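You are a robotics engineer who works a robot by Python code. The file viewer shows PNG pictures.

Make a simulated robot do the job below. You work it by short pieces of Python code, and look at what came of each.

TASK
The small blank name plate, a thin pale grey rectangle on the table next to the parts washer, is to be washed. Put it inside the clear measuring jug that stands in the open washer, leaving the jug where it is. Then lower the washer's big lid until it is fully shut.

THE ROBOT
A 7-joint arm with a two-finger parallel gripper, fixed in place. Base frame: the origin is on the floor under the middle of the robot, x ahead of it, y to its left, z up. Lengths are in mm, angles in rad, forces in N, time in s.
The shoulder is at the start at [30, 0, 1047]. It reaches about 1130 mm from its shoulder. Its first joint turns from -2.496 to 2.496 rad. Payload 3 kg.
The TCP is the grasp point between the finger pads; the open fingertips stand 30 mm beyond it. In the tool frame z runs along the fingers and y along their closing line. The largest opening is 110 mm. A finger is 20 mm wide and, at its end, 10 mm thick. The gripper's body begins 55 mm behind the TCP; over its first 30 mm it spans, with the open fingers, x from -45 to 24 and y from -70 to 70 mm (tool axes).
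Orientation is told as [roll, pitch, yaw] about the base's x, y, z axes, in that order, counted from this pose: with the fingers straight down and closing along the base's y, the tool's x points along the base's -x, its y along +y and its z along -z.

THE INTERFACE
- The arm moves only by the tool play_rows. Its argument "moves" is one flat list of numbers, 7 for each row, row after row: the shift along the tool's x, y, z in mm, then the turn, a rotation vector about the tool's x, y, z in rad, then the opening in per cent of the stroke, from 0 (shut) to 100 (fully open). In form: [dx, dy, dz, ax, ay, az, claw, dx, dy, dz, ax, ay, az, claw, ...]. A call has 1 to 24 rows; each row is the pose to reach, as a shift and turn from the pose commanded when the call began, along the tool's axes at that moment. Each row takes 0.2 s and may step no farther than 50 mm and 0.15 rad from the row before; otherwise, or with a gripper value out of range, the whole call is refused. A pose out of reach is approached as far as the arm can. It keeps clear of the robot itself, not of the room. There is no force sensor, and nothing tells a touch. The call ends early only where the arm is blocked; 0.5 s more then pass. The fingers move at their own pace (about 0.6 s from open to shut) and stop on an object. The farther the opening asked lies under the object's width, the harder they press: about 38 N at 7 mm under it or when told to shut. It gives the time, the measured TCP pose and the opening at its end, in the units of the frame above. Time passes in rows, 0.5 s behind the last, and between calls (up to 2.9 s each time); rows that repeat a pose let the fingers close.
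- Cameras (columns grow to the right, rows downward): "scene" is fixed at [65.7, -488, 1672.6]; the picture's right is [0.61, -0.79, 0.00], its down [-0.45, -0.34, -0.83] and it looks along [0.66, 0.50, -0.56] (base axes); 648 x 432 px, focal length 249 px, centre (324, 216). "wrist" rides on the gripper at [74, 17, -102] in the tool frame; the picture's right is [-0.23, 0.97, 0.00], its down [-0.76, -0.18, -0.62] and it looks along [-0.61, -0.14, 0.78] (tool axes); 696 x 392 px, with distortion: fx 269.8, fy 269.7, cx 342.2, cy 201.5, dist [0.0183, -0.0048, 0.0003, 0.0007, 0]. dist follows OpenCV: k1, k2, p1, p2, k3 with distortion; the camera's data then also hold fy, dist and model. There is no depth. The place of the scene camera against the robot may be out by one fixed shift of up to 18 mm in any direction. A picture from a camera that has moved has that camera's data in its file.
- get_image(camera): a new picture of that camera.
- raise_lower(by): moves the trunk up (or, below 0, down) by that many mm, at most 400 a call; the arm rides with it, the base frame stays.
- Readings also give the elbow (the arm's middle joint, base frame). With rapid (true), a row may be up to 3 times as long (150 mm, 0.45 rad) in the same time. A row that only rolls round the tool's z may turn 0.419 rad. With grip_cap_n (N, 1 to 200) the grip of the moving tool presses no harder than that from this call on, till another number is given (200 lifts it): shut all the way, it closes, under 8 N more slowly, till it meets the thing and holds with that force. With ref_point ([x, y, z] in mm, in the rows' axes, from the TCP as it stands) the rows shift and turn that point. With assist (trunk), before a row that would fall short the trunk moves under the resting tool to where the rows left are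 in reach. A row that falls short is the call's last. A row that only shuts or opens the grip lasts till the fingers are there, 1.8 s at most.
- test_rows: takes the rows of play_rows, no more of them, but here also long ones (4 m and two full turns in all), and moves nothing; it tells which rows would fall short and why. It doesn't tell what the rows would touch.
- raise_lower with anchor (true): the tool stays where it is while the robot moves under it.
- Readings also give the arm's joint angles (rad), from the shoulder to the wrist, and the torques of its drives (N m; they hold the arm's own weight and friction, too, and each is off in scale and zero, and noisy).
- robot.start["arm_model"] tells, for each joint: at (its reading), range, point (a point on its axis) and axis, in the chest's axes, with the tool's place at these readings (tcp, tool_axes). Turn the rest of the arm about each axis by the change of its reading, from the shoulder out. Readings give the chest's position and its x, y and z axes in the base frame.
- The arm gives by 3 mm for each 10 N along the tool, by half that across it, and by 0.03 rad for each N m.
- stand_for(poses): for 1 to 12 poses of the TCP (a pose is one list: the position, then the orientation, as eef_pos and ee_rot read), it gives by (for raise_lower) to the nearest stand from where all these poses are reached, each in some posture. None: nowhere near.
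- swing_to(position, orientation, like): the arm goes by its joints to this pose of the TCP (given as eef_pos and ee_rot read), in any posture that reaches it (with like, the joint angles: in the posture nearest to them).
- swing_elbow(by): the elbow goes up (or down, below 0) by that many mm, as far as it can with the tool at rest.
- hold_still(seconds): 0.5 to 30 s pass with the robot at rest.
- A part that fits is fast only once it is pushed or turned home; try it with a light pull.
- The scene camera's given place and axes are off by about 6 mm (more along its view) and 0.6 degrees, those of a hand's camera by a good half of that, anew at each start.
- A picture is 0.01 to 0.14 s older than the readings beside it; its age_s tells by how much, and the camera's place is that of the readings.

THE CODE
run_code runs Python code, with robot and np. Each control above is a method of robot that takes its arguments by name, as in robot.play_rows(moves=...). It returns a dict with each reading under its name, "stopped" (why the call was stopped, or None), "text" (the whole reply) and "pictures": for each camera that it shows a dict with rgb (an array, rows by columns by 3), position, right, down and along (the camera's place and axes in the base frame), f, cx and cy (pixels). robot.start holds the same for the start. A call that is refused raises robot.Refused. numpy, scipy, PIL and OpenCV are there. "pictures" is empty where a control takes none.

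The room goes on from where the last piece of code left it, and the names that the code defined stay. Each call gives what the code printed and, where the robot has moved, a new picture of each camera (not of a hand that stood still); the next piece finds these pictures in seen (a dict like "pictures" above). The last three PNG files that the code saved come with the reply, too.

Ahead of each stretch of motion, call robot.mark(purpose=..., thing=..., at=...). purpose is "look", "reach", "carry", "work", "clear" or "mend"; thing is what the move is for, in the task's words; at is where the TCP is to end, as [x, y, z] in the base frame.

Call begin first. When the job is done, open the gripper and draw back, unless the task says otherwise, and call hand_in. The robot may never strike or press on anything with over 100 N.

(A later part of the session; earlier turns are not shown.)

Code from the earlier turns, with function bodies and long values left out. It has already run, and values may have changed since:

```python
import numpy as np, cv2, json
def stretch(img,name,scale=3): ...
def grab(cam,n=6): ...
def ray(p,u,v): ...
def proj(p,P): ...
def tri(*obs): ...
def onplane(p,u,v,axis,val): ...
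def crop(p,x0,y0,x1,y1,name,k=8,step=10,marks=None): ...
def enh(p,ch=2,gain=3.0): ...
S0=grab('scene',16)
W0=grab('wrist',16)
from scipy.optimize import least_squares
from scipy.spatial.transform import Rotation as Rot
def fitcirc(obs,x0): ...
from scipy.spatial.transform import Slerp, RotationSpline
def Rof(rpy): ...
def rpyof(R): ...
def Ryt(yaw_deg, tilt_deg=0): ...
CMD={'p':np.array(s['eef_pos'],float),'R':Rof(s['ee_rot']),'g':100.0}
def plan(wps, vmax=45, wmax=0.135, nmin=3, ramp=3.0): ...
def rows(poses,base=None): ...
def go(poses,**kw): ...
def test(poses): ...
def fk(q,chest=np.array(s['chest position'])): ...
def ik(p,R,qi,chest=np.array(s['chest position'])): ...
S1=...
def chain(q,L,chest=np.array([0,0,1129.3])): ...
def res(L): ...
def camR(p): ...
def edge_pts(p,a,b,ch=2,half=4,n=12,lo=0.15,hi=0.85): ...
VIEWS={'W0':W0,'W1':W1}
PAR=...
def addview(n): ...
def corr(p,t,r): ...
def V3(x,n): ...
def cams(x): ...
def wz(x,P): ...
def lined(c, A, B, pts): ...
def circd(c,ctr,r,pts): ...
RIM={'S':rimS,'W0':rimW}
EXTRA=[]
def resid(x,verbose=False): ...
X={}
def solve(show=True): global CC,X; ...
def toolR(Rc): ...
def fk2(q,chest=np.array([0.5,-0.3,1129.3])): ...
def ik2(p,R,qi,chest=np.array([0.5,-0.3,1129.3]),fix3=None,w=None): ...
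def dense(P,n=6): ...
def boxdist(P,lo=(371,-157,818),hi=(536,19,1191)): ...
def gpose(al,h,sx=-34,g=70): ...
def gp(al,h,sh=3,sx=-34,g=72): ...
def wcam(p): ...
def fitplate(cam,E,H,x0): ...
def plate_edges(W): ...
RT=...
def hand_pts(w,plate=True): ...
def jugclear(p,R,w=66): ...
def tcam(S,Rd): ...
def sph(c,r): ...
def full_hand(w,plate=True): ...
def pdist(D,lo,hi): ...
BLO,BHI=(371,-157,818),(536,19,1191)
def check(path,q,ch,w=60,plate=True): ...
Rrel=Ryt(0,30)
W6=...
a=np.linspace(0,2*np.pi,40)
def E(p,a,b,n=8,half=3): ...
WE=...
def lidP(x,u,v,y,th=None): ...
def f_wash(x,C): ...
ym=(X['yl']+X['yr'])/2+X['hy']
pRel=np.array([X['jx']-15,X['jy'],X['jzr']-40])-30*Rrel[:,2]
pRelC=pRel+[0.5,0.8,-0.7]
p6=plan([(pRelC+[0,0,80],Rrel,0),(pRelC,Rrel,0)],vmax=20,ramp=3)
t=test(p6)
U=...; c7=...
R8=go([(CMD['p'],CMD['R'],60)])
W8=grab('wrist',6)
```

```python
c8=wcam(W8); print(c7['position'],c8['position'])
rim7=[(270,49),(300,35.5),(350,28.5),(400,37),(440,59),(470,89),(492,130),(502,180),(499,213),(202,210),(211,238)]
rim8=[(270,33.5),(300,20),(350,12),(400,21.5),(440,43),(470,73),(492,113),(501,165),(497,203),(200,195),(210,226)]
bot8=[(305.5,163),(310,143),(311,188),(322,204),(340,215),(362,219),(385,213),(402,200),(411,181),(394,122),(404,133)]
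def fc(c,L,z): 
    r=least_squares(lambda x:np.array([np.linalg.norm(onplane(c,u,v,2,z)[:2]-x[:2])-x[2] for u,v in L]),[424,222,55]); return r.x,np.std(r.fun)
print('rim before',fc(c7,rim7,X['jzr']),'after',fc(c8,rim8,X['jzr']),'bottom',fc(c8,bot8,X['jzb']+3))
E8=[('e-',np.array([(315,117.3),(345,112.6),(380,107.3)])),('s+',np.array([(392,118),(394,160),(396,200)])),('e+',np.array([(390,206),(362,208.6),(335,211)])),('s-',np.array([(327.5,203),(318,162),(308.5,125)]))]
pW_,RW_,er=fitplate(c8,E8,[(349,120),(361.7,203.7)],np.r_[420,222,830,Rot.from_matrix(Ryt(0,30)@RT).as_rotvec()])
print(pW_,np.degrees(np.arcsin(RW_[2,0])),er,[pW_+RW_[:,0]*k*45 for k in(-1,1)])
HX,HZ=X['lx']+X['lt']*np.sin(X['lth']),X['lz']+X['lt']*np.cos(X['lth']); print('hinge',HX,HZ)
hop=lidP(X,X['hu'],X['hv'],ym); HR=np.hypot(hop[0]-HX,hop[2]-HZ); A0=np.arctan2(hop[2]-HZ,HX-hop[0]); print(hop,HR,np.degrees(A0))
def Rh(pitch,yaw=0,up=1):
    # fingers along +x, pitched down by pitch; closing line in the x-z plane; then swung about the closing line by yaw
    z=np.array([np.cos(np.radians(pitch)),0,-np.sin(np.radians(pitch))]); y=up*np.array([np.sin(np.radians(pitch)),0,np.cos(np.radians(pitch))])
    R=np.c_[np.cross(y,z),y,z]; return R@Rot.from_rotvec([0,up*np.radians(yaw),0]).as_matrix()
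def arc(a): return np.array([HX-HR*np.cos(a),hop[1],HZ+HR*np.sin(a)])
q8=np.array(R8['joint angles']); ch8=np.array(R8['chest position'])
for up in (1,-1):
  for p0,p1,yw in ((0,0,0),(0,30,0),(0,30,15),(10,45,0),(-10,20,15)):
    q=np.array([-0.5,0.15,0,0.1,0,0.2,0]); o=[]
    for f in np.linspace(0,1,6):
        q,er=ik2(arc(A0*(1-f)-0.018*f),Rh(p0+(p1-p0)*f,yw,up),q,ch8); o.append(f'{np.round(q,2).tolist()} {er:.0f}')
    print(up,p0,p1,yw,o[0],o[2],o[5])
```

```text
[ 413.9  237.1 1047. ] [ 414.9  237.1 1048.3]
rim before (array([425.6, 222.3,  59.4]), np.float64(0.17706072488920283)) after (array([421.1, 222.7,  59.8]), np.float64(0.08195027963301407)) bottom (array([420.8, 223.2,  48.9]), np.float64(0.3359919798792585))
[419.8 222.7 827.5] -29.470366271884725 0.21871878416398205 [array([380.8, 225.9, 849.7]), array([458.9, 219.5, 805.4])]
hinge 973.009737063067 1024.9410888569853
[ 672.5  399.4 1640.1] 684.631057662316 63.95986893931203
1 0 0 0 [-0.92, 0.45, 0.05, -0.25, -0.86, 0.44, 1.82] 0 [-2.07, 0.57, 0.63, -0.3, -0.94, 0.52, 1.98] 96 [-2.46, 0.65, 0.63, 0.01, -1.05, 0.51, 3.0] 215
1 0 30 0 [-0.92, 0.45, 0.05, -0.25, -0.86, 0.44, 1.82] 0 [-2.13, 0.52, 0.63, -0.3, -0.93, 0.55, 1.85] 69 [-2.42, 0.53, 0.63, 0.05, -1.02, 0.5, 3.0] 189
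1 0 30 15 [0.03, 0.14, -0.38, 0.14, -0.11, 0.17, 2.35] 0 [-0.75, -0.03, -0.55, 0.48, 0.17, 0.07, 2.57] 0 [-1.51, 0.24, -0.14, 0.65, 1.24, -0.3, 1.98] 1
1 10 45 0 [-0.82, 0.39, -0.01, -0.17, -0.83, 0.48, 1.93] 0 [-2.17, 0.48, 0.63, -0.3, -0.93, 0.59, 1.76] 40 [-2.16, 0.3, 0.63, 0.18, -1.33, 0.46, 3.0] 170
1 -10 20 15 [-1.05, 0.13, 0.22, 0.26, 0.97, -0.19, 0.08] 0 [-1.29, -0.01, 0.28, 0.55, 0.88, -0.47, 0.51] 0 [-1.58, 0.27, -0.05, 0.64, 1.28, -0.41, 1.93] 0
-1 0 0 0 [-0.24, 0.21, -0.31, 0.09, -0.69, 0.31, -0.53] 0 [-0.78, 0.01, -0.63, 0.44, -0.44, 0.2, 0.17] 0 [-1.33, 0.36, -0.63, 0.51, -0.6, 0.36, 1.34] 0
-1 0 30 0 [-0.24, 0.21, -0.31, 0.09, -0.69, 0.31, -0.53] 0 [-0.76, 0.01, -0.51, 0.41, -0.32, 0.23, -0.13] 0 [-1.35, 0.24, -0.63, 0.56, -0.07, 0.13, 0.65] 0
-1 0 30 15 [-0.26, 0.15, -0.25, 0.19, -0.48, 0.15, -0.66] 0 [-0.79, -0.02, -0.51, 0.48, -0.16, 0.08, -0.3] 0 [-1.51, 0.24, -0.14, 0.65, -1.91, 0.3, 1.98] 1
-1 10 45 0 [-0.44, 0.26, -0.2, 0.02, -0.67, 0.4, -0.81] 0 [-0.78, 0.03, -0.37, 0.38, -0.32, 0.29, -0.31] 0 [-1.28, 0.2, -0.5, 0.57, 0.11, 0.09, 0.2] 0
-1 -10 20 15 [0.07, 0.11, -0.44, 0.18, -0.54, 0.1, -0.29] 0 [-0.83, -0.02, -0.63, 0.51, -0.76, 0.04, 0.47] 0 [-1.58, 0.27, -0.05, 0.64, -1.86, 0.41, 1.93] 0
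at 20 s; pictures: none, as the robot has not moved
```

```python
def slerp(Ra,Rb,f): return Slerp([0,1],Rot.from_matrix([Ra,Rb]))(f).as_matrix()
Rpre=Rh(5,0,-1)
pPre=np.array([552,345,1650.])
up1=[(CMD['p']+[-2,0,60],CMD['R'],60)]
p7=plan(up1+[((428,228,1075),slerp(Rrel,Rpre,0.06),58),((462,275,1340),slerp(Rrel,Rpre,0.52),50),(pPre,Rpre,44)],vmax=48,wmax=0.145,ramp=2.5)
print(len(p7))
H=full_hand(60,False); q=q8.copy()
nl=np.array([-np.sin(X['lth']),0,-np.cos(X['lth'])]); l0=np.array([X['lx'],0,X['lz']])
for p,R,g in p7:
    q,er=ik2(p,R,q,ch8); P=fk2(q,ch8)[0]; Hh=H@R.T+p
    print(p,R[:,2].round(2).tolist(),'box %.0f arm-box %.0f lid %.0f %.0f low %.0f err %.1f'%(pdist(Hh,BLO,BHI),boxdist(P[:-1]),((Hh-l0)@nl).min(),((P-l0)@nl).min(),Hh[:,2].min(),er),np.round(q,2).tolist())
test(p7)
def lidpose(a,pitch,back=6):
    R=Rh(pitch,0,-1); return (arc(a)-back*R[:,2],R,20)
AEND=np.arcsin((1011.5-HZ)/HR)
for pe_ in (25,30,40):
    L=[lidpose(A0+(AEND-A0)*f,5+(pe_-5)*f) for f in np.linspace(0,1,12)]
    test(p7[2::3]+[p7[-1]]+L+[(L[-1][0]-70*L[-1][1][:,2],L[-1][1],45)])
```

```text
21
[424.1 222.9 942.4] [-0.5, 0.0, -0.87] box 132 arm-box 198 lid 322 305 low 911 err 0.0 [0.0, 0.3, -0.41, 0.35, 0.77, 0.44, 0.13]
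[423.1 222.9 975.7] [-0.5, 0.0, -0.86] box 132 arm-box 200 lid 309 296 low 945 err 0.0 [-0.01, 0.27, -0.4, 0.35, 0.78, 0.46, 0.13]
[ 424.1  223.9 1022. ] [-0.48, -0.02, -0.88] box 134 arm-box 208 lid 291 285 low 990 err 0.0 [-0.01, 0.24, -0.41, 0.35, 0.77, 0.49, 0.13]
[ 427.5  227.4 1068.2] [-0.43, -0.08, -0.9] box 140 arm-box 221 lid 271 275 low 1035 err 0.0 [-0.01, 0.21, -0.42, 0.34, 0.76, 0.52, 0.13]
[ 431.2  232.  1113.7] [-0.34, -0.15, -0.93] box 148 arm-box 247 lid 253 274 low 1078 err 0.0 [-0.02, 0.17, -0.45, 0.32, 0.73, 0.54, 0.12]
[ 435.   237.4 1153. ] [-0.23, -0.23, -0.94] box 161 arm-box 277 lid 241 278 low 1115 err 0.0 [-0.01, 0.14, -0.47, 0.3, 0.7, 0.56, 0.1]
[ 438.9  243.2 1187.2] [-0.12, -0.29, -0.95] box 176 arm-box 306 lid 233 288 low 1147 err 0.0 [-0.01, 0.12, -0.49, 0.28, 0.67, 0.57, 0.07]
[ 442.9  249.3 1218.5] [-0.01, -0.35, -0.94] box 182 arm-box 330 lid 230 295 low 1176 err 0.0 [-0.01, 0.09, -0.51, 0.27, 0.65, 0.57, 0.03]
[ 447.1  255.6 1248.5] [0.11, -0.39, -0.92] box 194 arm-box 334 lid 229 301 low 1204 err 0.0 [-0.01, 0.07, -0.53, 0.25, 0.62, 0.57, -0.02]
[ 451.7  262.1 1278.3] [0.23, -0.41, -0.88] box 211 arm-box 336 lid 230 309 low 1233 err 0.0 [-0.0, 0.05, -0.55, 0.24, 0.59, 0.56, -0.07]
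[ 456.7  268.7 1309.1] [0.35, -0.43, -0.83] box 234 arm-box 338 lid 231 316 low 1262 err 0.0 [-0.0, 0.03, -0.56, 0.24, 0.57, 0.55, -0.14]
[ 462.3  275.4 1341.9] [0.46, -0.43, -0.78] box 261 arm-box 339 lid 227 304 low 1293 err 0.0 [0.0, 0.01, -0.57, 0.23, 0.54, 0.54, -0.2]
[ 469.1  282.4 1376.7] [0.57, -0.42, -0.71] box 293 arm-box 340 lid 214 284 low 1327 err 0.0 [0.01, -0.01, -0.57, 0.23, 0.51, 0.52, -0.27]
[ 477.4  290.  1412.9] [0.67, -0.39, -0.63] box 319 arm-box 340 lid 200 261 low 1362 err 0.0 [0.01, -0.02, -0.57, 0.22, 0.48, 0.49, -0.35]
[ 487.   298.1 1450.2] [0.76, -0.35, -0.55] box 345 arm-box 340 lid 186 236 low 1399 err 0.0 [0.03, -0.03, -0.57, 0.22, 0.45, 0.46, -0.42]
[ 498.   306.7 1488.6] [0.83, -0.3, -0.46] box 374 arm-box 340 lid 161 210 low 1438 err 0.0 [0.04, -0.04, -0.56, 0.22, 0.41, 0.42, -0.5]
[ 510.1  315.7 1527.8] [0.9, -0.24, -0.37] box 407 arm-box 340 lid 132 183 low 1479 err 0.0 [0.06, -0.04, -0.55, 0.22, 0.38, 0.39, -0.57]
[ 523.2  325.  1567.7] [0.95, -0.17, -0.28] box 431 arm-box 340 lid 104 154 low 1512 err 0.0 [0.08, -0.04, -0.53, 0.21, 0.34, 0.35, -0.65]
[ 537.1  334.7 1608. ] [0.98, -0.09, -0.18] box 457 arm-box 340 lid 76 124 low 1543 err 0.0 [0.1, -0.03, -0.5, 0.21, 0.3, 0.31, -0.72]
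[ 547.4  341.8 1637.1] [0.99, -0.03, -0.12] box 478 arm-box 340 lid 56 103 low 1561 err 0.0 [0.11, -0.02, -0.48, 0.2, 0.28, 0.28, -0.78]
[ 552.  345. 1650.] [1.0, 0.0, -0.09] box 487 arm-box 340 lid 47 93 low 1569 err 0.0 [0.12, -0.02, -0.47, 0.19, 0.26, 0.26, -0.81]
21 every row is in reach
21 every row is in reach
21 every row is in reach
21 every row is in reach
at 20 s; pictures: scene, wrist
```

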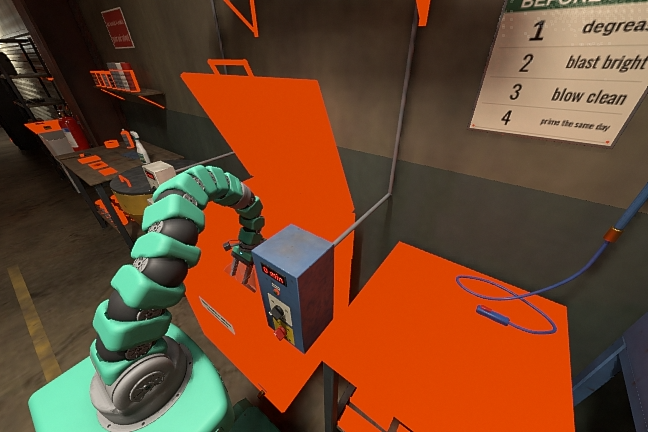

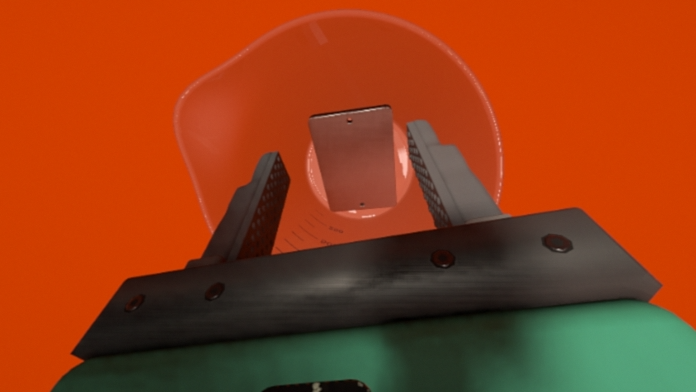

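```python
robot.mark(purpose="reach",thing="washer's lid handle",at=[float(v) for v in lidpose(A0,5)[0]])
R9=go(p7); W9=grab('wrist',10); S9=grab('scene',10)
c9=wcam(W9)
pts=[lidP(X,X['hu'],X['hv'],ym+k*X['hw']) for k in np.linspace(-1,1,9)]+[lidP(X,X['lL'],v,y) for v in (0,X['lt']) for y in np.linspace(280,700,12)]
crop(W9,150,0,560,280,'a.png',k=4,step=10,marks=proj(c9,pts))
crop(S9,200,220,290,310,'b.png',k=10,step=10)
```

```text
t: 25.3
eef_pos: [550.4, 345.4, 1650.2]
ee_rot: [-1.48, -0.001, 1.567]
width: 47.9
joint angles: [0.031, -0.002, -0.449, 0.206, 0.127, 0.265, -0.764]
joint torques: [0.75, -10.37, 11.01, -4.49, -1.14, -0.74, 0.16]
elbow: [122.5, 237.1, 1586.6]
joints allow a turn about the tool's z of: [4.363, -2.443]
trunk travel left (down, up): [-430.0, 60.0]
chest position: [-0.5, 0.8, 1135.2]
chest axes: [[1.0, 0.0, -0.0003], [0.0, 1.0, -0.0001], [0.0003, 0.0001, 1.0]]
cmd [ 552.  345. 1650.] [-1.484 -0.     1.571] stopped None
at 25 s; pictures: scene, wrist, a.png, b.png
```

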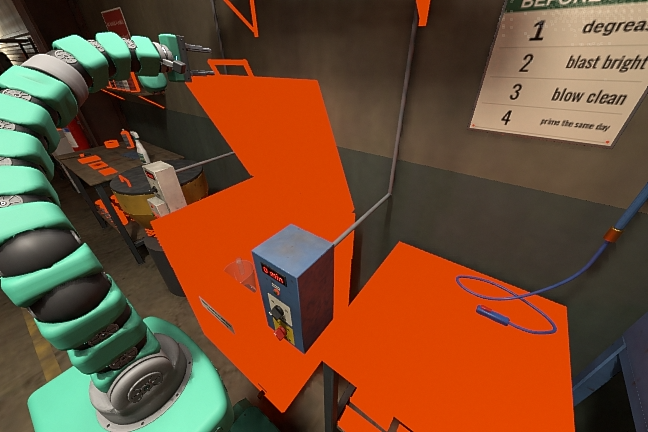

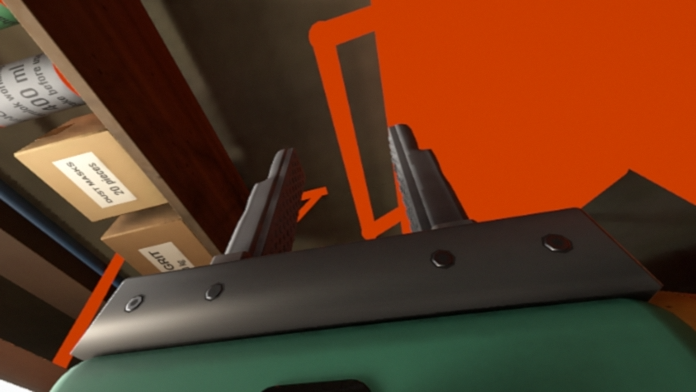

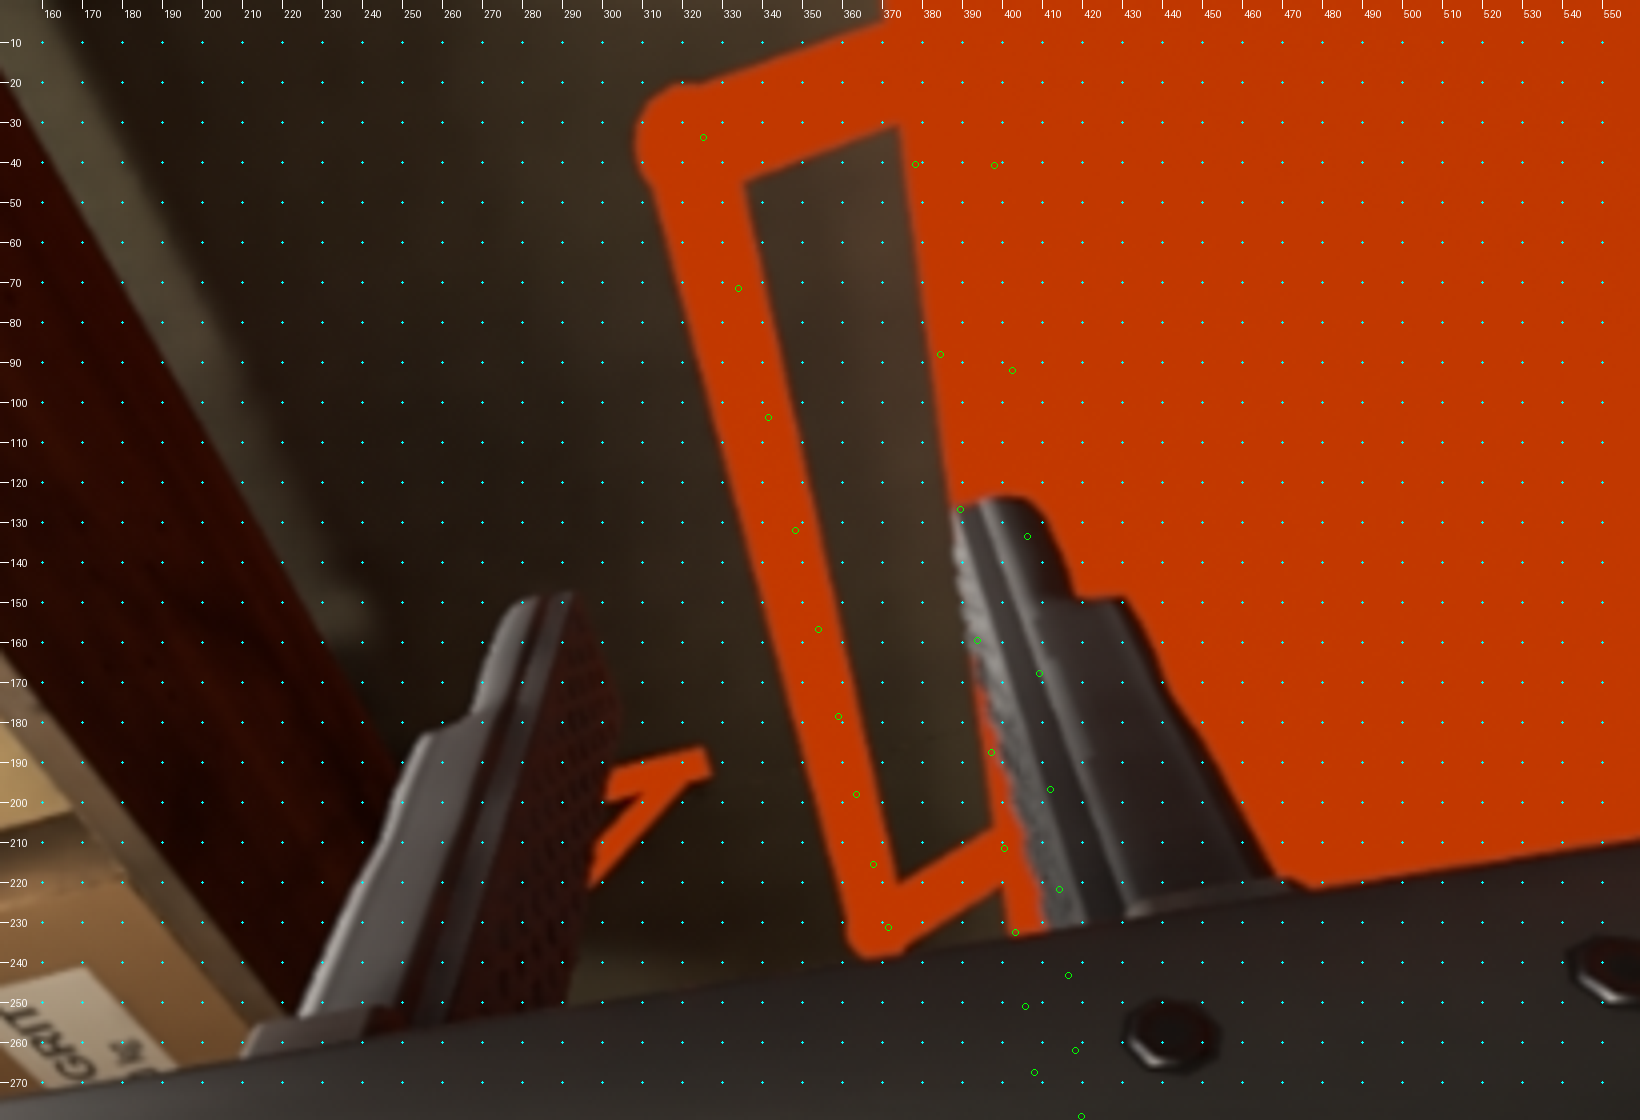

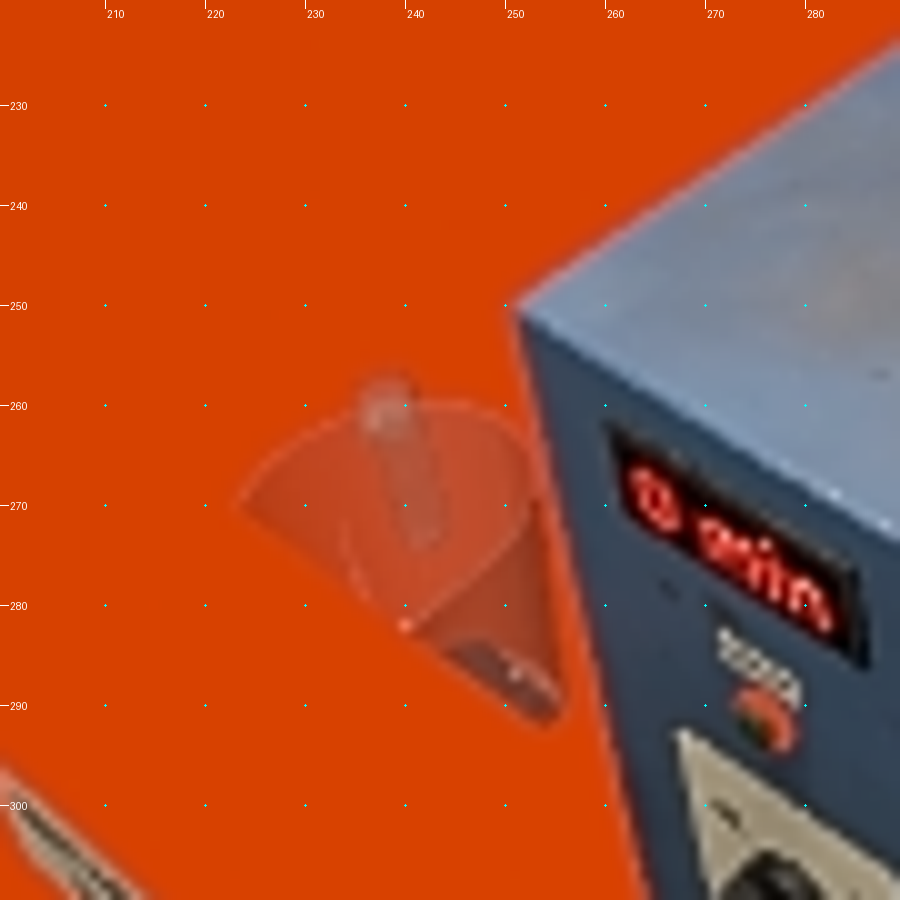

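```python
VIEWS['W9']=W9; addview('W9')
WE.update({'barU':E(W9,(314,55),(360,227),n=10),'barD':E(W9,(336.5,50),(373,217),n=10),'lidT9':E(W9,(375.5,35),(386.5,122),n=6),
 'pRo':E(W9,(330,18.5),(368,6),n=4),'pRi':E(W9,(338,44),(372,31.5),n=4),'pLi':E(W9,(376,220),(396,207.5),n=4),'pLo':E(W9,(379,234),(398,222),n=4),
 'lidL9':E(W9,(590,203),(628,173),n=6),'tankL9':E(W9,(636,172),(694,205),n=6)})
PAR.update({'hr':(9,None),'hpr':(9,None)})
def cyl(c,A,B,r,pts):
    d=(B-A)/np.linalg.norm(B-A); o=[]
    for u,v in pts:
        p,w=ray(c,u,v); n=np.cross(d,w); n/=np.linalg.norm(n); dist=abs((A-p)@n); rng=np.linalg.norm(np.cross(A-p,d))/np.linalg.norm(np.cross(d,w))
        o.append((dist-r)/rng*c['f'])
    return np.array(o)
def f_h(x,C):
    o={}; c=C['W9']; yl=x['yl']+x['ldy']; yr=x['yr']-x['ldy']; ym=(yl+yr)/2+x['hy']
    A,B=lidP(x,x['hu'],x['hv'],ym+x['hw']),lidP(x,x['hu'],x['hv'],ym-x['hw'])
    o['bar']=cyl(c,A,B,x['hr'],np.vstack([WE['barU'],WE['barD']]))/0.6
    o['pR']=cyl(c,B,lidP(x,0,x['hv'],ym-x['hw']),x['hpr'],np.vstack([WE['pRo'],WE['pRi']]))/0.6
    o['pL']=cyl(c,A,lidP(x,0,x['hv'],ym+x['hw']),x['hpr'],np.vstack([WE['pLo'],WE['pLi']]))/0.6
    o['lidT9']=lined(c,lidP(x,x['lL'],x['lt'],yl),lidP(x,x['lL'],x['lt'],yr),WE['lidT9'])/0.6
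    o['lidL9']=lined(c,lidP(x,0,0,yl),lidP(x,x['lL'],0,yl),WE['lidL9'])/0.6
    o['tankL9']=lined(c,wz(x,[x['xf'],x['yl'],x['zt']]),wz(x,[x['xb'],x['yl'],x['zt']]),WE['tankL9'])/0.6
    return o
EXTRA[:]=[f_wash,f_h]
solve()
ym=(X['yl']+X['yr'])/2+X['hy']
HX,HZ=X['lx']+X['lt']*np.sin(X['lth']),X['lz']+X['lt']*np.cos(X['lth']); print('back top edge',HX,HZ,'angle',np.degrees(X['lth']))
hop=lidP(X,X['hu'],X['hv'],ym); print('handle',hop)
# hinge from the open and the shut pose of the lid: shut, its front is flush with the tank and its underside on the rim
for dx,dz in ((0,0),(0,3),(-4,2),(4,2)):
    a_=np.array([X['lx'],X['lz']]); b_=np.array([X['xf']+dx+X['lL'],X['zt']+dz]); th=X['lth']; M=np.array([[np.cos(th),np.sin(th)],[-np.sin(th),np.cos(th)]])
    h_=np.linalg.solve(np.eye(2)-M,a_-M@b_); print(dx,dz,'hinge',h_,'handle shut',b_+[-X['hu'],X['hv']])
crop(W9,570,140,696,230,'a.png',k=10,step=5,marks=proj(CC['W9'],[lidP(X,u,0,X['yl']) for u in (0,30,60)]+[wz(X,[x_,X['yl'],X['zt']]) for x_ in (X['xb'],950,900)]))
```

```text
prior rms 0.58 max 1.80; fing rms 0.43 max 0.81; box rms 0.47 max 0.87; plW1 rms 0.17 max 0.53; plW0 rms 0.81 max 2.10; plS rms 0.38 max 0.92; plW2 rms 0.21 max 0.61; plW3 rms 0.23 max 0.51; holes rms 0.57 max 1.02; rimS rms 0.97 max 3.02; rimW0 rms 0.44 max 0.88; rimW6 rms 0.38 max 0.81; botS rms 0.46 max 0.64; botW0 rms 0.45 max 1.09; w6f rms 0.04 max 0.09; w6r rms 0.20 max 0.42; sl rms 0.15 max 0.25; sflv rms 0.15 max 0.26; sbrv rms 0.30 max 0.41; w0brv rms 0.34 max 0.42; wc rms 0.38 max 0.67; lidL rms 0.20 max 0.27; lidR rms 0.14 max 0.27; lidT rms 0.28 max 0.54; lidC rms 0.48 max 0.74; hand rms 0.26 max 0.35; post rms 0.35 max 0.48; hvmid rms 0.00 max 0.00; bar rms 0.08 max 0.24; pR rms 0.06 max 0.10; pL rms 0.08 max 0.14; lidT9 rms 0.12 max 0.24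; lidL9 rms 0.11 max 0.19; tankL9 rms 0.14 max 0.23; 
wt0=-0.3256±0.34  wt1=2.09±0.62  wt2=4.871±1.1  wr0=-0.005717±0.0021  wr1=-0.001194±0.0018  wr2=0.0004443±0.0015  st0=-3.688±2.3  st1=2.247±2.5  st2=3.028±1.2  sr0=0.009255±0.0023  sr1=0.0002224±0.002  sr2=0.01441±0.0014  bx0=371.7±0.88  bx1=537.8±1.6  by0=-157.8±1  by1=19.5±0.86  bz0=818.5±3.1  bz1=1189.0±2  psi=0.0008618±0.0019  px=598.6±0.79  py=-506.4±0.66  pz=863.8±1.4  pth=0.8689±0.003  pL=90.4±0.44  pW=60.7±0.33  ph=39.1±0.25  jx=424.5±0.81  jy=222.0±0.78  jzr=943.8±1.7  jrr=58.8±0.45  jzb=800.9±2.6  jrb=49.4±0.62  fz=29.8±0.88  fx=9.734±0.17  fy=0.7264±0.41  xf=340.4±0.93  yr=22.0±1.6  yl=777.3±2.7  zt=999.7±1.5  xb=981.1±4.2  lth=1.136±0.0041  lx=950.1±3.1  lz=1016.0±3.8  lL=633.0±4.2  lt=25.2±2.2  ldy=-0.5401±1.8  hy=-0.272±1.9  hw=99.1±1.2  hu=685.4±4.4  hv=12.6±2.1  hr=8.089±0.16  hpr=8.045±0.18
back top edge 972.980207306179 1026.6406196034632 angle 65.06628983044828
handle [ 672.3  399.6 1642.8]
0 0 hinge [ 974.6 1026. ] handle shut [ 288.  1012.2]
0 3 hinge [ 972.2 1027.5] handle shut [ 288.  1015.2]
-4 2 hinge [ 971.  1023.9] handle shut [ 284.  1014.2]
4 2 hinge [ 975.  1030.2] handle shut [ 292.  1014.2]
at 25 s; pictures: a.png
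```

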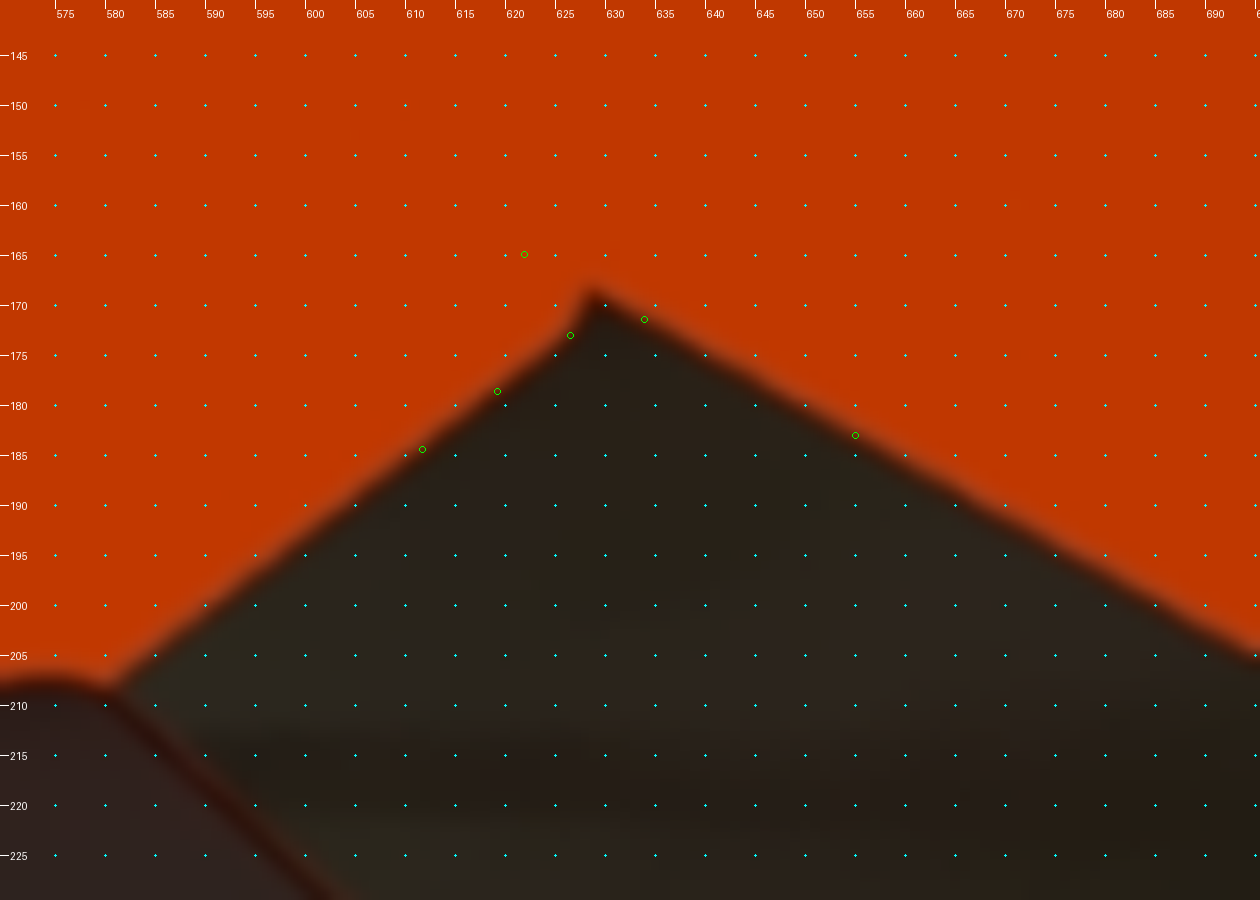

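```python
HX,HZ=973.5,1026.5
HR=np.hypot(hop[0]-HX,hop[2]-HZ); A0=np.arctan2(hop[2]-HZ,HX-hop[0]); AEND=np.arcsin((1013.0-HZ)/HR)
GL=10.5
def lidpose(a,g=GL,back=5,pend=30):
    pitch=5+(pend-5)*(A0-a)/(A0-AEND); R=Rh(pitch,0,-1); return (arc(a)-back*R[:,2],R,g)
pG,RG,_=lidpose(A0); print(pG,HR,np.degrees(A0-AEND))
p8=plan([(pG-45*RG[:,2]+[0,-8,0],RG,39),(pG,RG,36)],vmax=24,ramp=2.5)+[(pG,RG,GL)]
t=test(p8)
if 'every row' in t['text']:
    robot.mark(purpose="reach",thing="washer's lid handle",at=[float(v) for v in pG])
    R10=go(p8,grip_cap_n=200); W10=grab('wrist',6); S10=grab('scene',6)
    c10=wcam(W10)
    pts=[lidP(X,X['hu'],X['hv'],ym+k*X['hw']) for k in np.linspace(-1,1,21)]+[lidP(X,X['lL'],v,y) for v in (X['lt'],) for y in np.linspace(380,700,17)]
    crop(W10,150,0,560,280,'a.png',k=4,step=10,marks=proj(c10,pts))
    crop(S10,160,20,280,110,'b.png',k=10,step=10)
```

```text
[ 667.3  399.6 1643.2] 685.9723495614014 65.08097995820297
9 every row is in reach
t: 27.8
eef_pos: [666.7, 398.3, 1645.6]
ee_rot: [-1.485, -0.001, 1.569]
width: 15.5
joint angles: [-0.15, 0.262, -0.337, -0.026, -0.574, 0.414, -0.763]
joint torques: [1.1, -10.77, 6.18, 0.31, -1.17, 0.66, 0.1]
elbow: [301.9, 245.0, 1532.2]
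joints allow a turn about the tool's z of: [4.189, -2.269]
trunk travel left (down, up): [-430.0, 60.0]
chest position: [-0.5, -0.5, 1134.8]
chest axes: [[1.0, 0.0, -0.0003], [0.0, 1.0, 0.0001], [0.0003, -0.0001, 1.0]]
cmd [ 667.306  399.632 1643.238] [-1.484  0.     1.571] stopped None
at 28 s; pictures: scene, wrist, a.png, b.png
```

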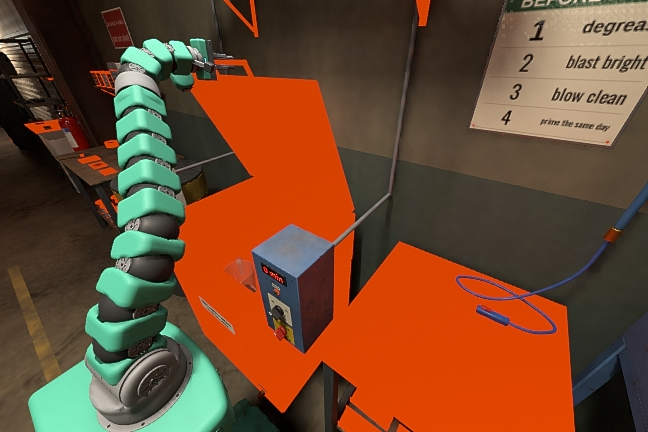

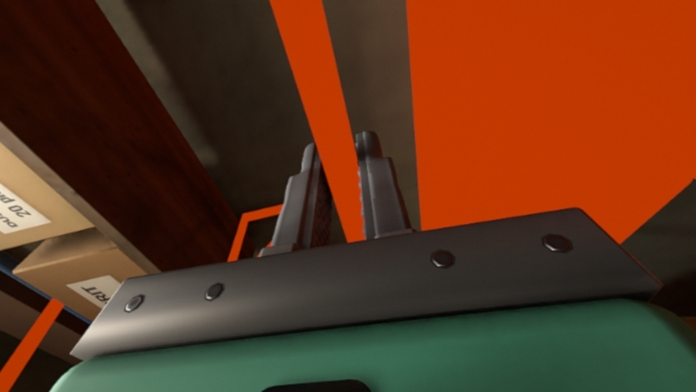

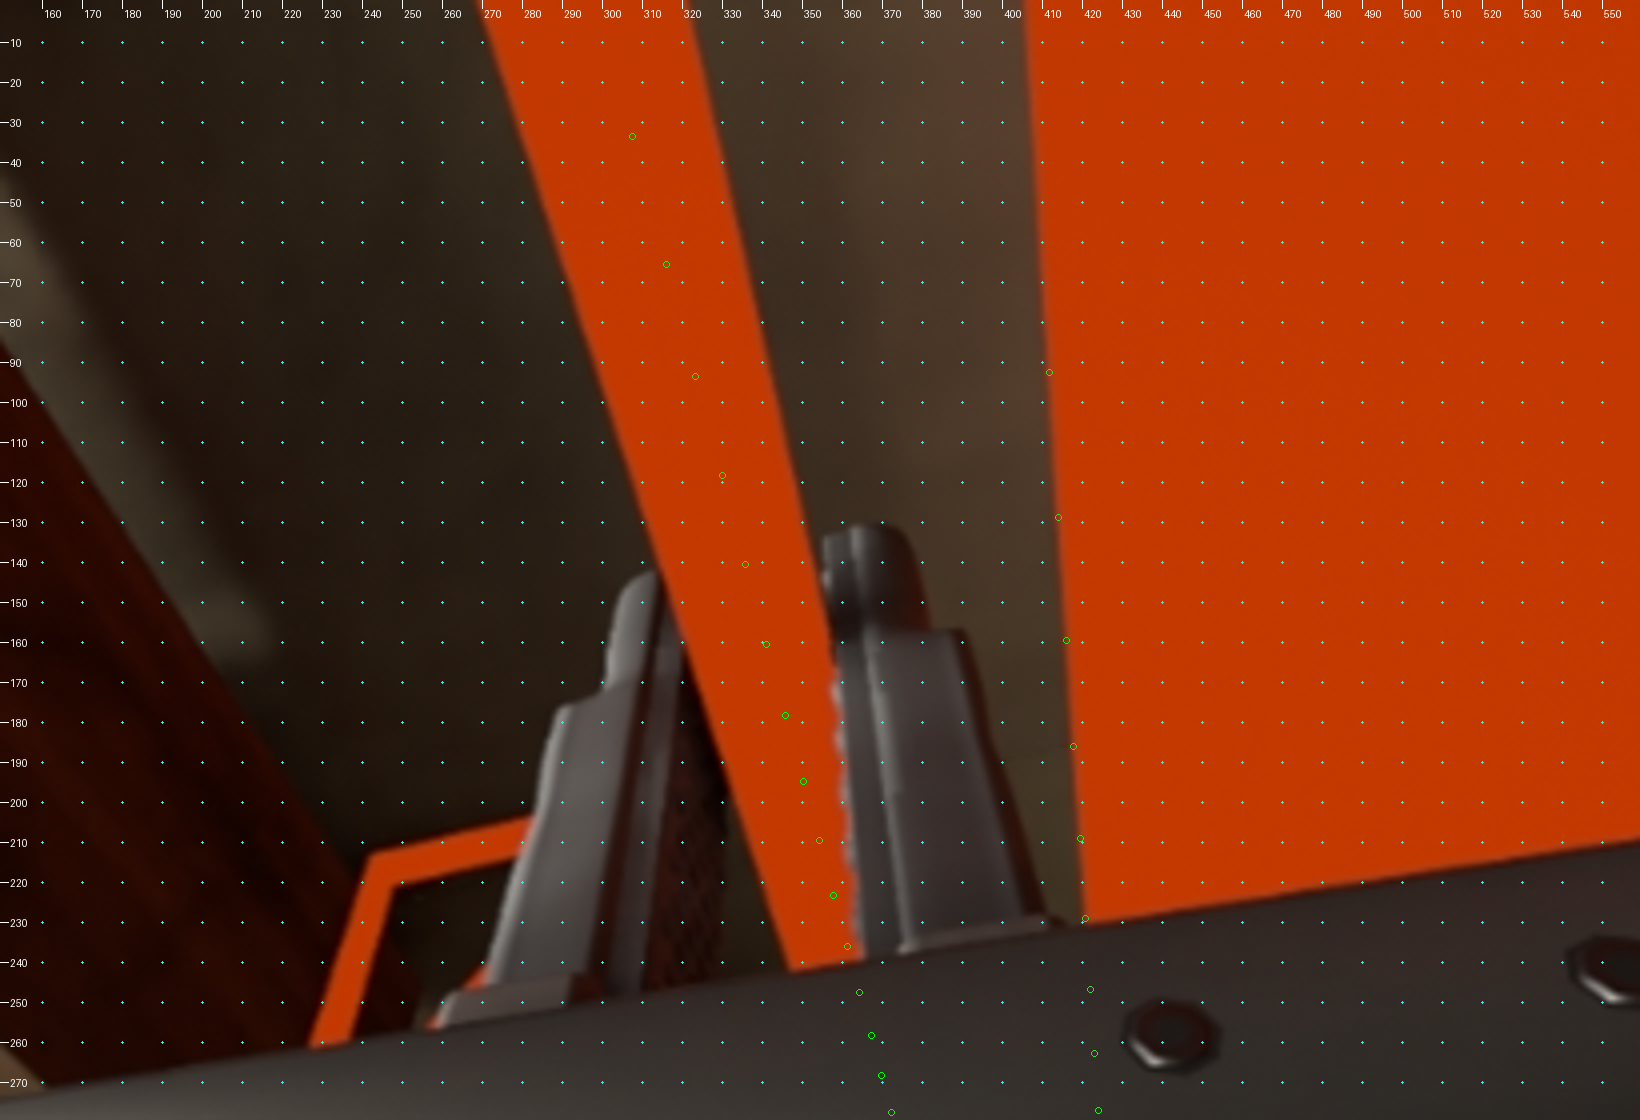

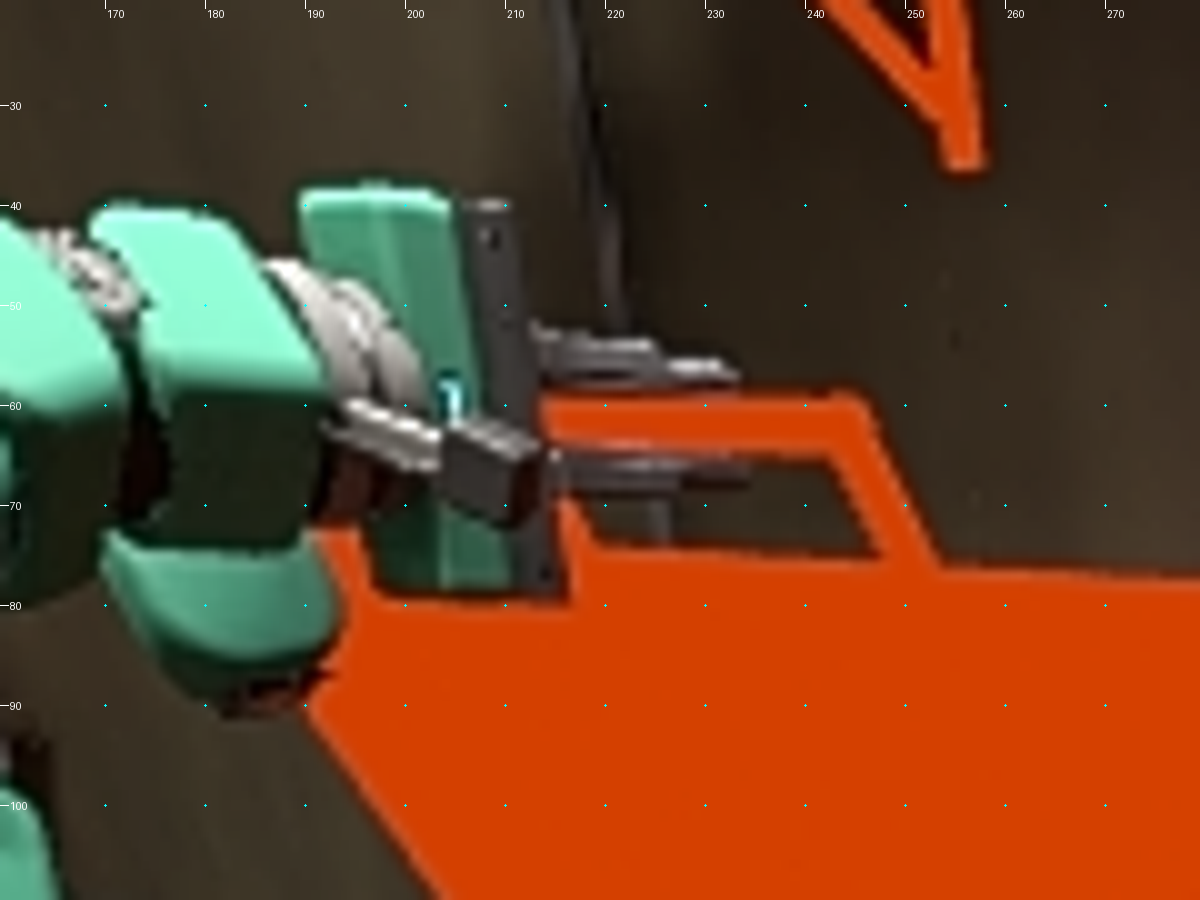

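```python
def arcrows(a0,a1,n,r0=3.0,r1=3.0):
    k=np.arange(n)+0.5; w=np.minimum(1,np.minimum((k+0.2)/r0,(n-k+0.2)/r1)); f=np.cumsum(w)/w.sum()
    return [lidpose(a0+(a1-a0)*x) for x in f]
def barfit(W):
    # bar centre in tool axes from its two outlines
    T=CC['T']; f=W['f32']; m=(f[...,0]>140)&(f[...,2]<35)&(f[...,1]<90)
    pts=[]
    for v in range(8,120,10):
        row=m[v]; c=int(295+ (v*0.29)); 
        if not row[c]:
            idx=np.where(row[c-40:c+40])[0]
            if len(idx)==0: continue
            c=c-40+int(np.median(idx))
        l=c
        while l>0 and row[l]: l-=1
        r_=c
        while r_<695 and row[r_]: r_+=1
        if r_-l<80: pts+=[(l+0.5,v),(r_-0.5,v)]
    if len(pts)<6: return None
    r=least_squares(lambda x:cyl(T,np.array([0,x[0],x[1]]),np.array([50,x[0],x[1]]),8.0,pts),[0,5]); return r.x,np.std(r.fun)
print('bar in tool y,z',barfit(W10))
A1=A0-np.radians(15)
p9=arcrows(A0,A1,9,4,2.5)
t=test(p9)
if 'every row' in t['text']:
    robot.mark(purpose="work",thing="washer's lid",at=[float(v) for v in lidpose(AEND)[0]])
    R11=go(p9); W11=grab('wrist',6); S11=grab('scene',6)
    print('bar in tool y,z',barfit(W11))
    th=X['lth']-np.radians(15)
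    def lidQ(u,v,y,th): return np.array([HX-u*np.cos(th)+(v-X['lt'])*np.sin(th),y,HZ+u*np.sin(th)+(v-X['lt'])*np.cos(th)])
    crop(S11,120,30,380,240,'a.png',k=5,step=10,marks=proj(CC['S'],[lidQ(u,v,y,th) for u in (0,X['lL']) for v in (0,X['lt']) for y in (X['yr'],X['yl'])]))
```

```text
bar in tool y,z (array([-0.2,  9.1]), np.float64(0.240980204580138))
9 every row is in reach
t: 30.6
eef_pos: [516.2, 397.5, 1547.1]
ee_rot: [-1.387, -0.002, 1.572]
width: 15.4
joint angles: [0.993, 0.099, -0.632, -0.286, 0.271, 0.59, -0.374]
joint torques: [1.57, 3.67, 8.07, 6.17, -1.52, 1.13, 0.13]
elbow: [248.7, 176.1, 1510.8]
joints allow a turn about the tool's z of: [3.316, -2.618]
trunk travel left (down, up): [-430.0, 60.0]
chest position: [-0.5, -0.1, 1136.0]
chest axes: [[1.0, 0.0, 0.0001], [0.0, 1.0, 0.0001], [-0.0001, -0.0001, 1.0]]
cmd [ 518.128  399.632 1544.777] [-1.383  0.     1.571] stopped None
bar in tool y,z (array([-0.1,  7.2]), np.float64(0.2519060586681407))
at 31 s; pictures: scene, wrist, a.png
```

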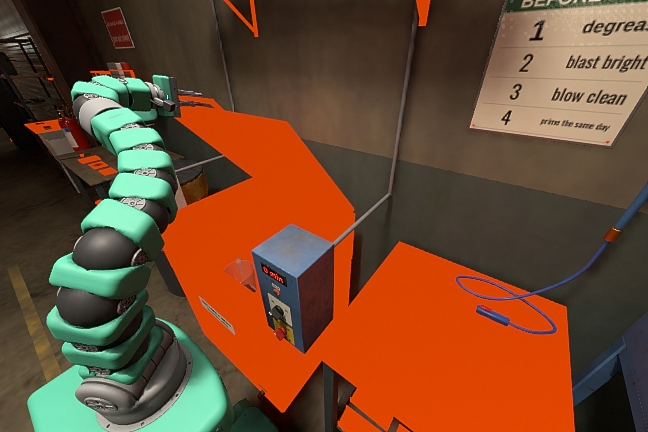

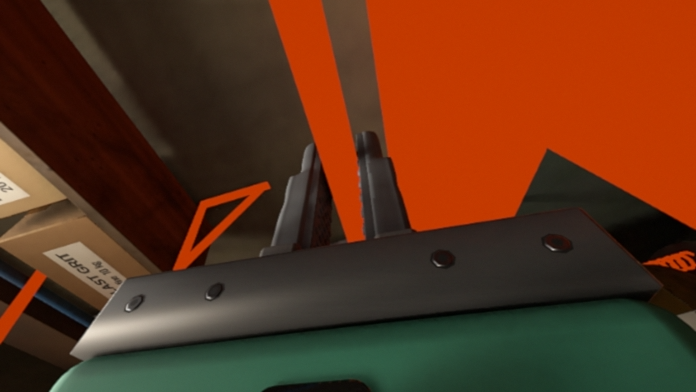

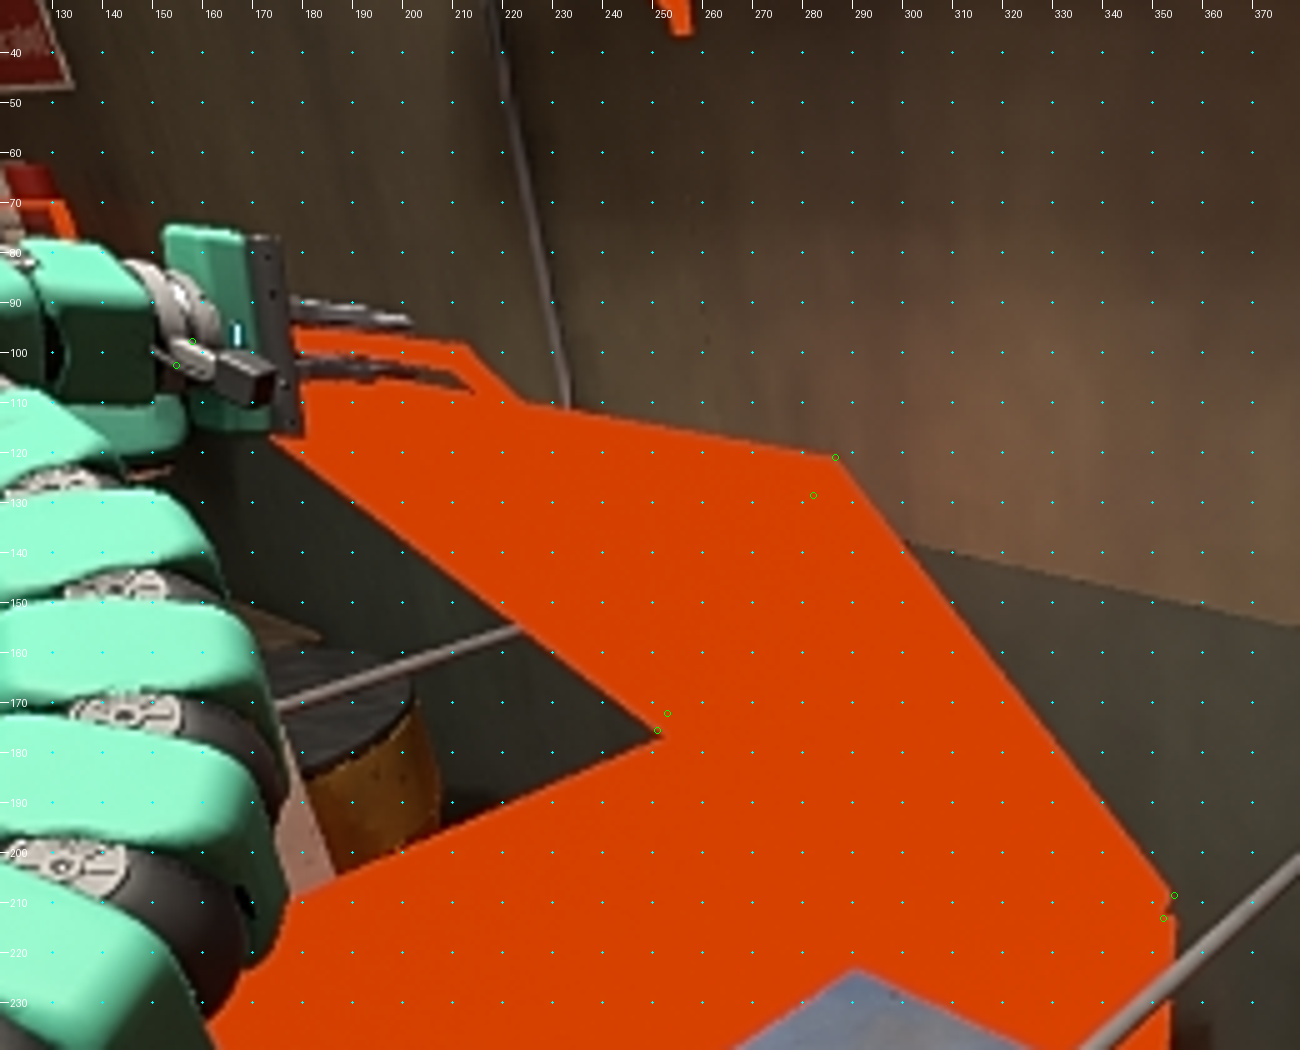

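```python
p10=arcrows(A1,AEND,22,3,5)
r=test(p10); print(r.keys())
q=np.array(R11['joint angles']); ch=np.array(R11['chest position'])
for p,R,g in p10[::2]+p10[-1:]:
    q,er=ik2(p,R,q,ch); print(p,np.round(q,2).tolist(),round(er,1))
# the family of postures at the present pose
p,R,_=lidpose(A1)
for qi in (np.array(R11['joint angles']),np.array([-0.5,0.05,-0.4,0.3,-0.4,0.25,-0.4])):
    q=qi.copy()
    for f3 in np.arange(-0.62,0.63,0.1):
        q,er=ik2(p,R,q,ch,fix3=f3); print(np.round(q,2).tolist(),round(er,1),fk2(q,ch)[0][9])
    print()
```

```text
22 would fall short: row 2, 3, 4, 5, 6, 7, 8, 9, 10, 11, 12, 13, 14, 15, 16, 17, 18, 19, 20, 21, 22 (row 2: joint 3, 4 at its end (1 is at the shoulder); short by 19.0 mm and 0.0 rad; another posture of the arm reaches the last pose; with assist the robot looks for a place from which the rows are in reach)
dict_keys(['stopped', 'text', 'would fall short', 'pictures'])
[ 512.4  399.6 1539.8] [1.03, 0.09, -0.63, -0.29, 0.32, 0.59, -0.34] 0.0
[ 477.9  399.6 1506.9] [0.98, 0.08, -0.63, -0.3, 0.37, 0.62, -0.29] 21.9
[ 434.7  399.6 1458.4] [0.93, 0.06, -0.63, -0.3, 0.46, 0.66, -0.2] 49.7
[ 396.3  399.6 1405.9] [0.9, 0.03, -0.63, -0.3, 0.59, 0.68, -0.09] 73.4
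[ 363.1  399.6 1350.1] [0.91, -0.01, -0.63, -0.3, 0.74, 0.68, 0.05] 93.4
[ 335.3  399.6 1291.4] [0.9, -0.05, -0.63, -0.3, 0.89, 0.68, 0.19] 109.3
[ 313.3  399.6 1230.3] [0.91, -0.1, -0.63, -0.3, 1.03, 0.66, 0.32] 121.4
[ 297.2  399.6 1167.3] [0.92, -0.16, -0.63, -0.3, 1.15, 0.63, 0.45] 129.2
[ 287.1  399.6 1103.1] [0.92, -0.22, -0.63, -0.3, 1.25, 0.59, 0.56] 131.9
[ 283.4  399.6 1048.7] [0.92, -0.28, -0.63, -0.3, 1.32, 0.54, 0.65] 129.8
[ 283.2  399.6 1020.1] [0.92, -0.31, -0.63, -0.3, 1.35, 0.52, 0.69] 127.0
[ 283.3  399.6 1015.5] [0.92, -0.31, -0.63, -0.3, 1.35, 0.51, 0.7] 126.4
[1.03, 0.08, -0.62, -0.28, 0.33, 0.58, -0.35] 0.0 [ 243.9  175.4 1514.7]
[1.23, 0.02, -0.52, -0.3, 0.67, 0.54, -0.24] 4.3 [ 227.8  174.9 1547.5]
[1.4, -0.03, -0.42, -0.3, 0.94, 0.5, -0.19] 12.1 [ 210.6  184.5 1572.3]
[1.56, -0.06, -0.32, -0.3, 1.18, 0.47, -0.16] 18.9 [ 194.9  196.1 1590.1]
[1.71, -0.09, -0.22, -0.3, 1.4, 0.44, -0.16] 24.1 [ 180.5  207.9 1602.1]
[1.87, -0.1, -0.12, -0.3, 1.61, 0.41, -0.16] 27.1 [ 167.   218.9 1609. ]
[2.03, -0.11, -0.02, -0.3, 1.81, 0.39, -0.17] 27.6 [ 153.8  228.5 1611.3]
[2.18, -0.11, 0.08, -0.3, 2.02, 0.36, -0.2] 25.3 [ 140.4  236.8 1609. ]
[2.34, -0.1, 0.18, -0.3, 2.22, 0.33, -0.23] 20.4 [ 126.4  243.9 1602.3]
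[2.46, -0.09, 0.28, -0.3, 2.41, 0.32, -0.24] 15.8 [ 109.1  254.3 1589.7]
[2.46, -0.08, 0.35, -0.3, 2.45, 0.34, -0.16] 51.4 [  80.7  276.4 1568.2]
[2.46, -0.08, 0.43, -0.3, 2.52, 0.36, -0.09] 93.4 [  50.6  292.8 1543.8]
[2.46, -0.07, 0.51, -0.3, 2.61, 0.38, -0.05] 136.0 [  18.6  303.1 1516.4]

[0.16, -0.08, -0.62, 0.2, 0.63, 0.28, -0.78] 0.0 [  88.6  286.  1513.1]
[-0.2, 0.01, -0.52, 0.26, 0.06, 0.27, -0.56] 0.0 [  88.4  271.  1544.4]
[-0.43, 0.04, -0.42, 0.29, -0.32, 0.26, -0.39] 0.0 [  91.8  260.5 1566.8]
[-0.61, 0.06, -0.32, 0.32, -0.63, 0.27, -0.25] 0.0 [  99.1  249.2 1584.7]
[-0.77, 0.08, -0.22, 0.33, -0.91, 0.29, -0.14] 0.0 [ 109.7  237.  1598.4]
[-0.91, 0.08, -0.12, 0.34, -1.14, 0.32, -0.07] 0.0 [ 122.9  224.2 1607.6]
[-1.05, 0.08, -0.02, 0.35, -1.36, 0.35, -0.03] 0.0 [ 138.3  211.4 1612.1]
[-1.19, 0.08, 0.08, 0.35, -1.55, 0.39, -0.01] 0.0 [ 155.   199.2 1611.7]
[-1.33, 0.07, 0.18, 0.35, -1.74, 0.42, -0.02] 0.0 [ 172.5  188.2 1606.2]
[-1.47, 0.05, 0.28, 0.34, -1.93, 0.46, -0.05] 0.0 [ 190.1  179.  1595.5]
[-1.63, 0.03, 0.38, 0.33, -2.13, 0.49, -0.11] 0.0 [ 207.1  172.6 1579.3]
[-1.8, -0.0, 0.48, 0.32, -2.37, 0.53, -0.18] 0.0 [ 223.1  169.8 1557.5]
[-2.02, -0.05, 0.58, 0.29, -2.66, 0.56, -0.29] 0.0 [ 238.1  172.2 1528.8]
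at 31 s; pictures: scene, wrist
```

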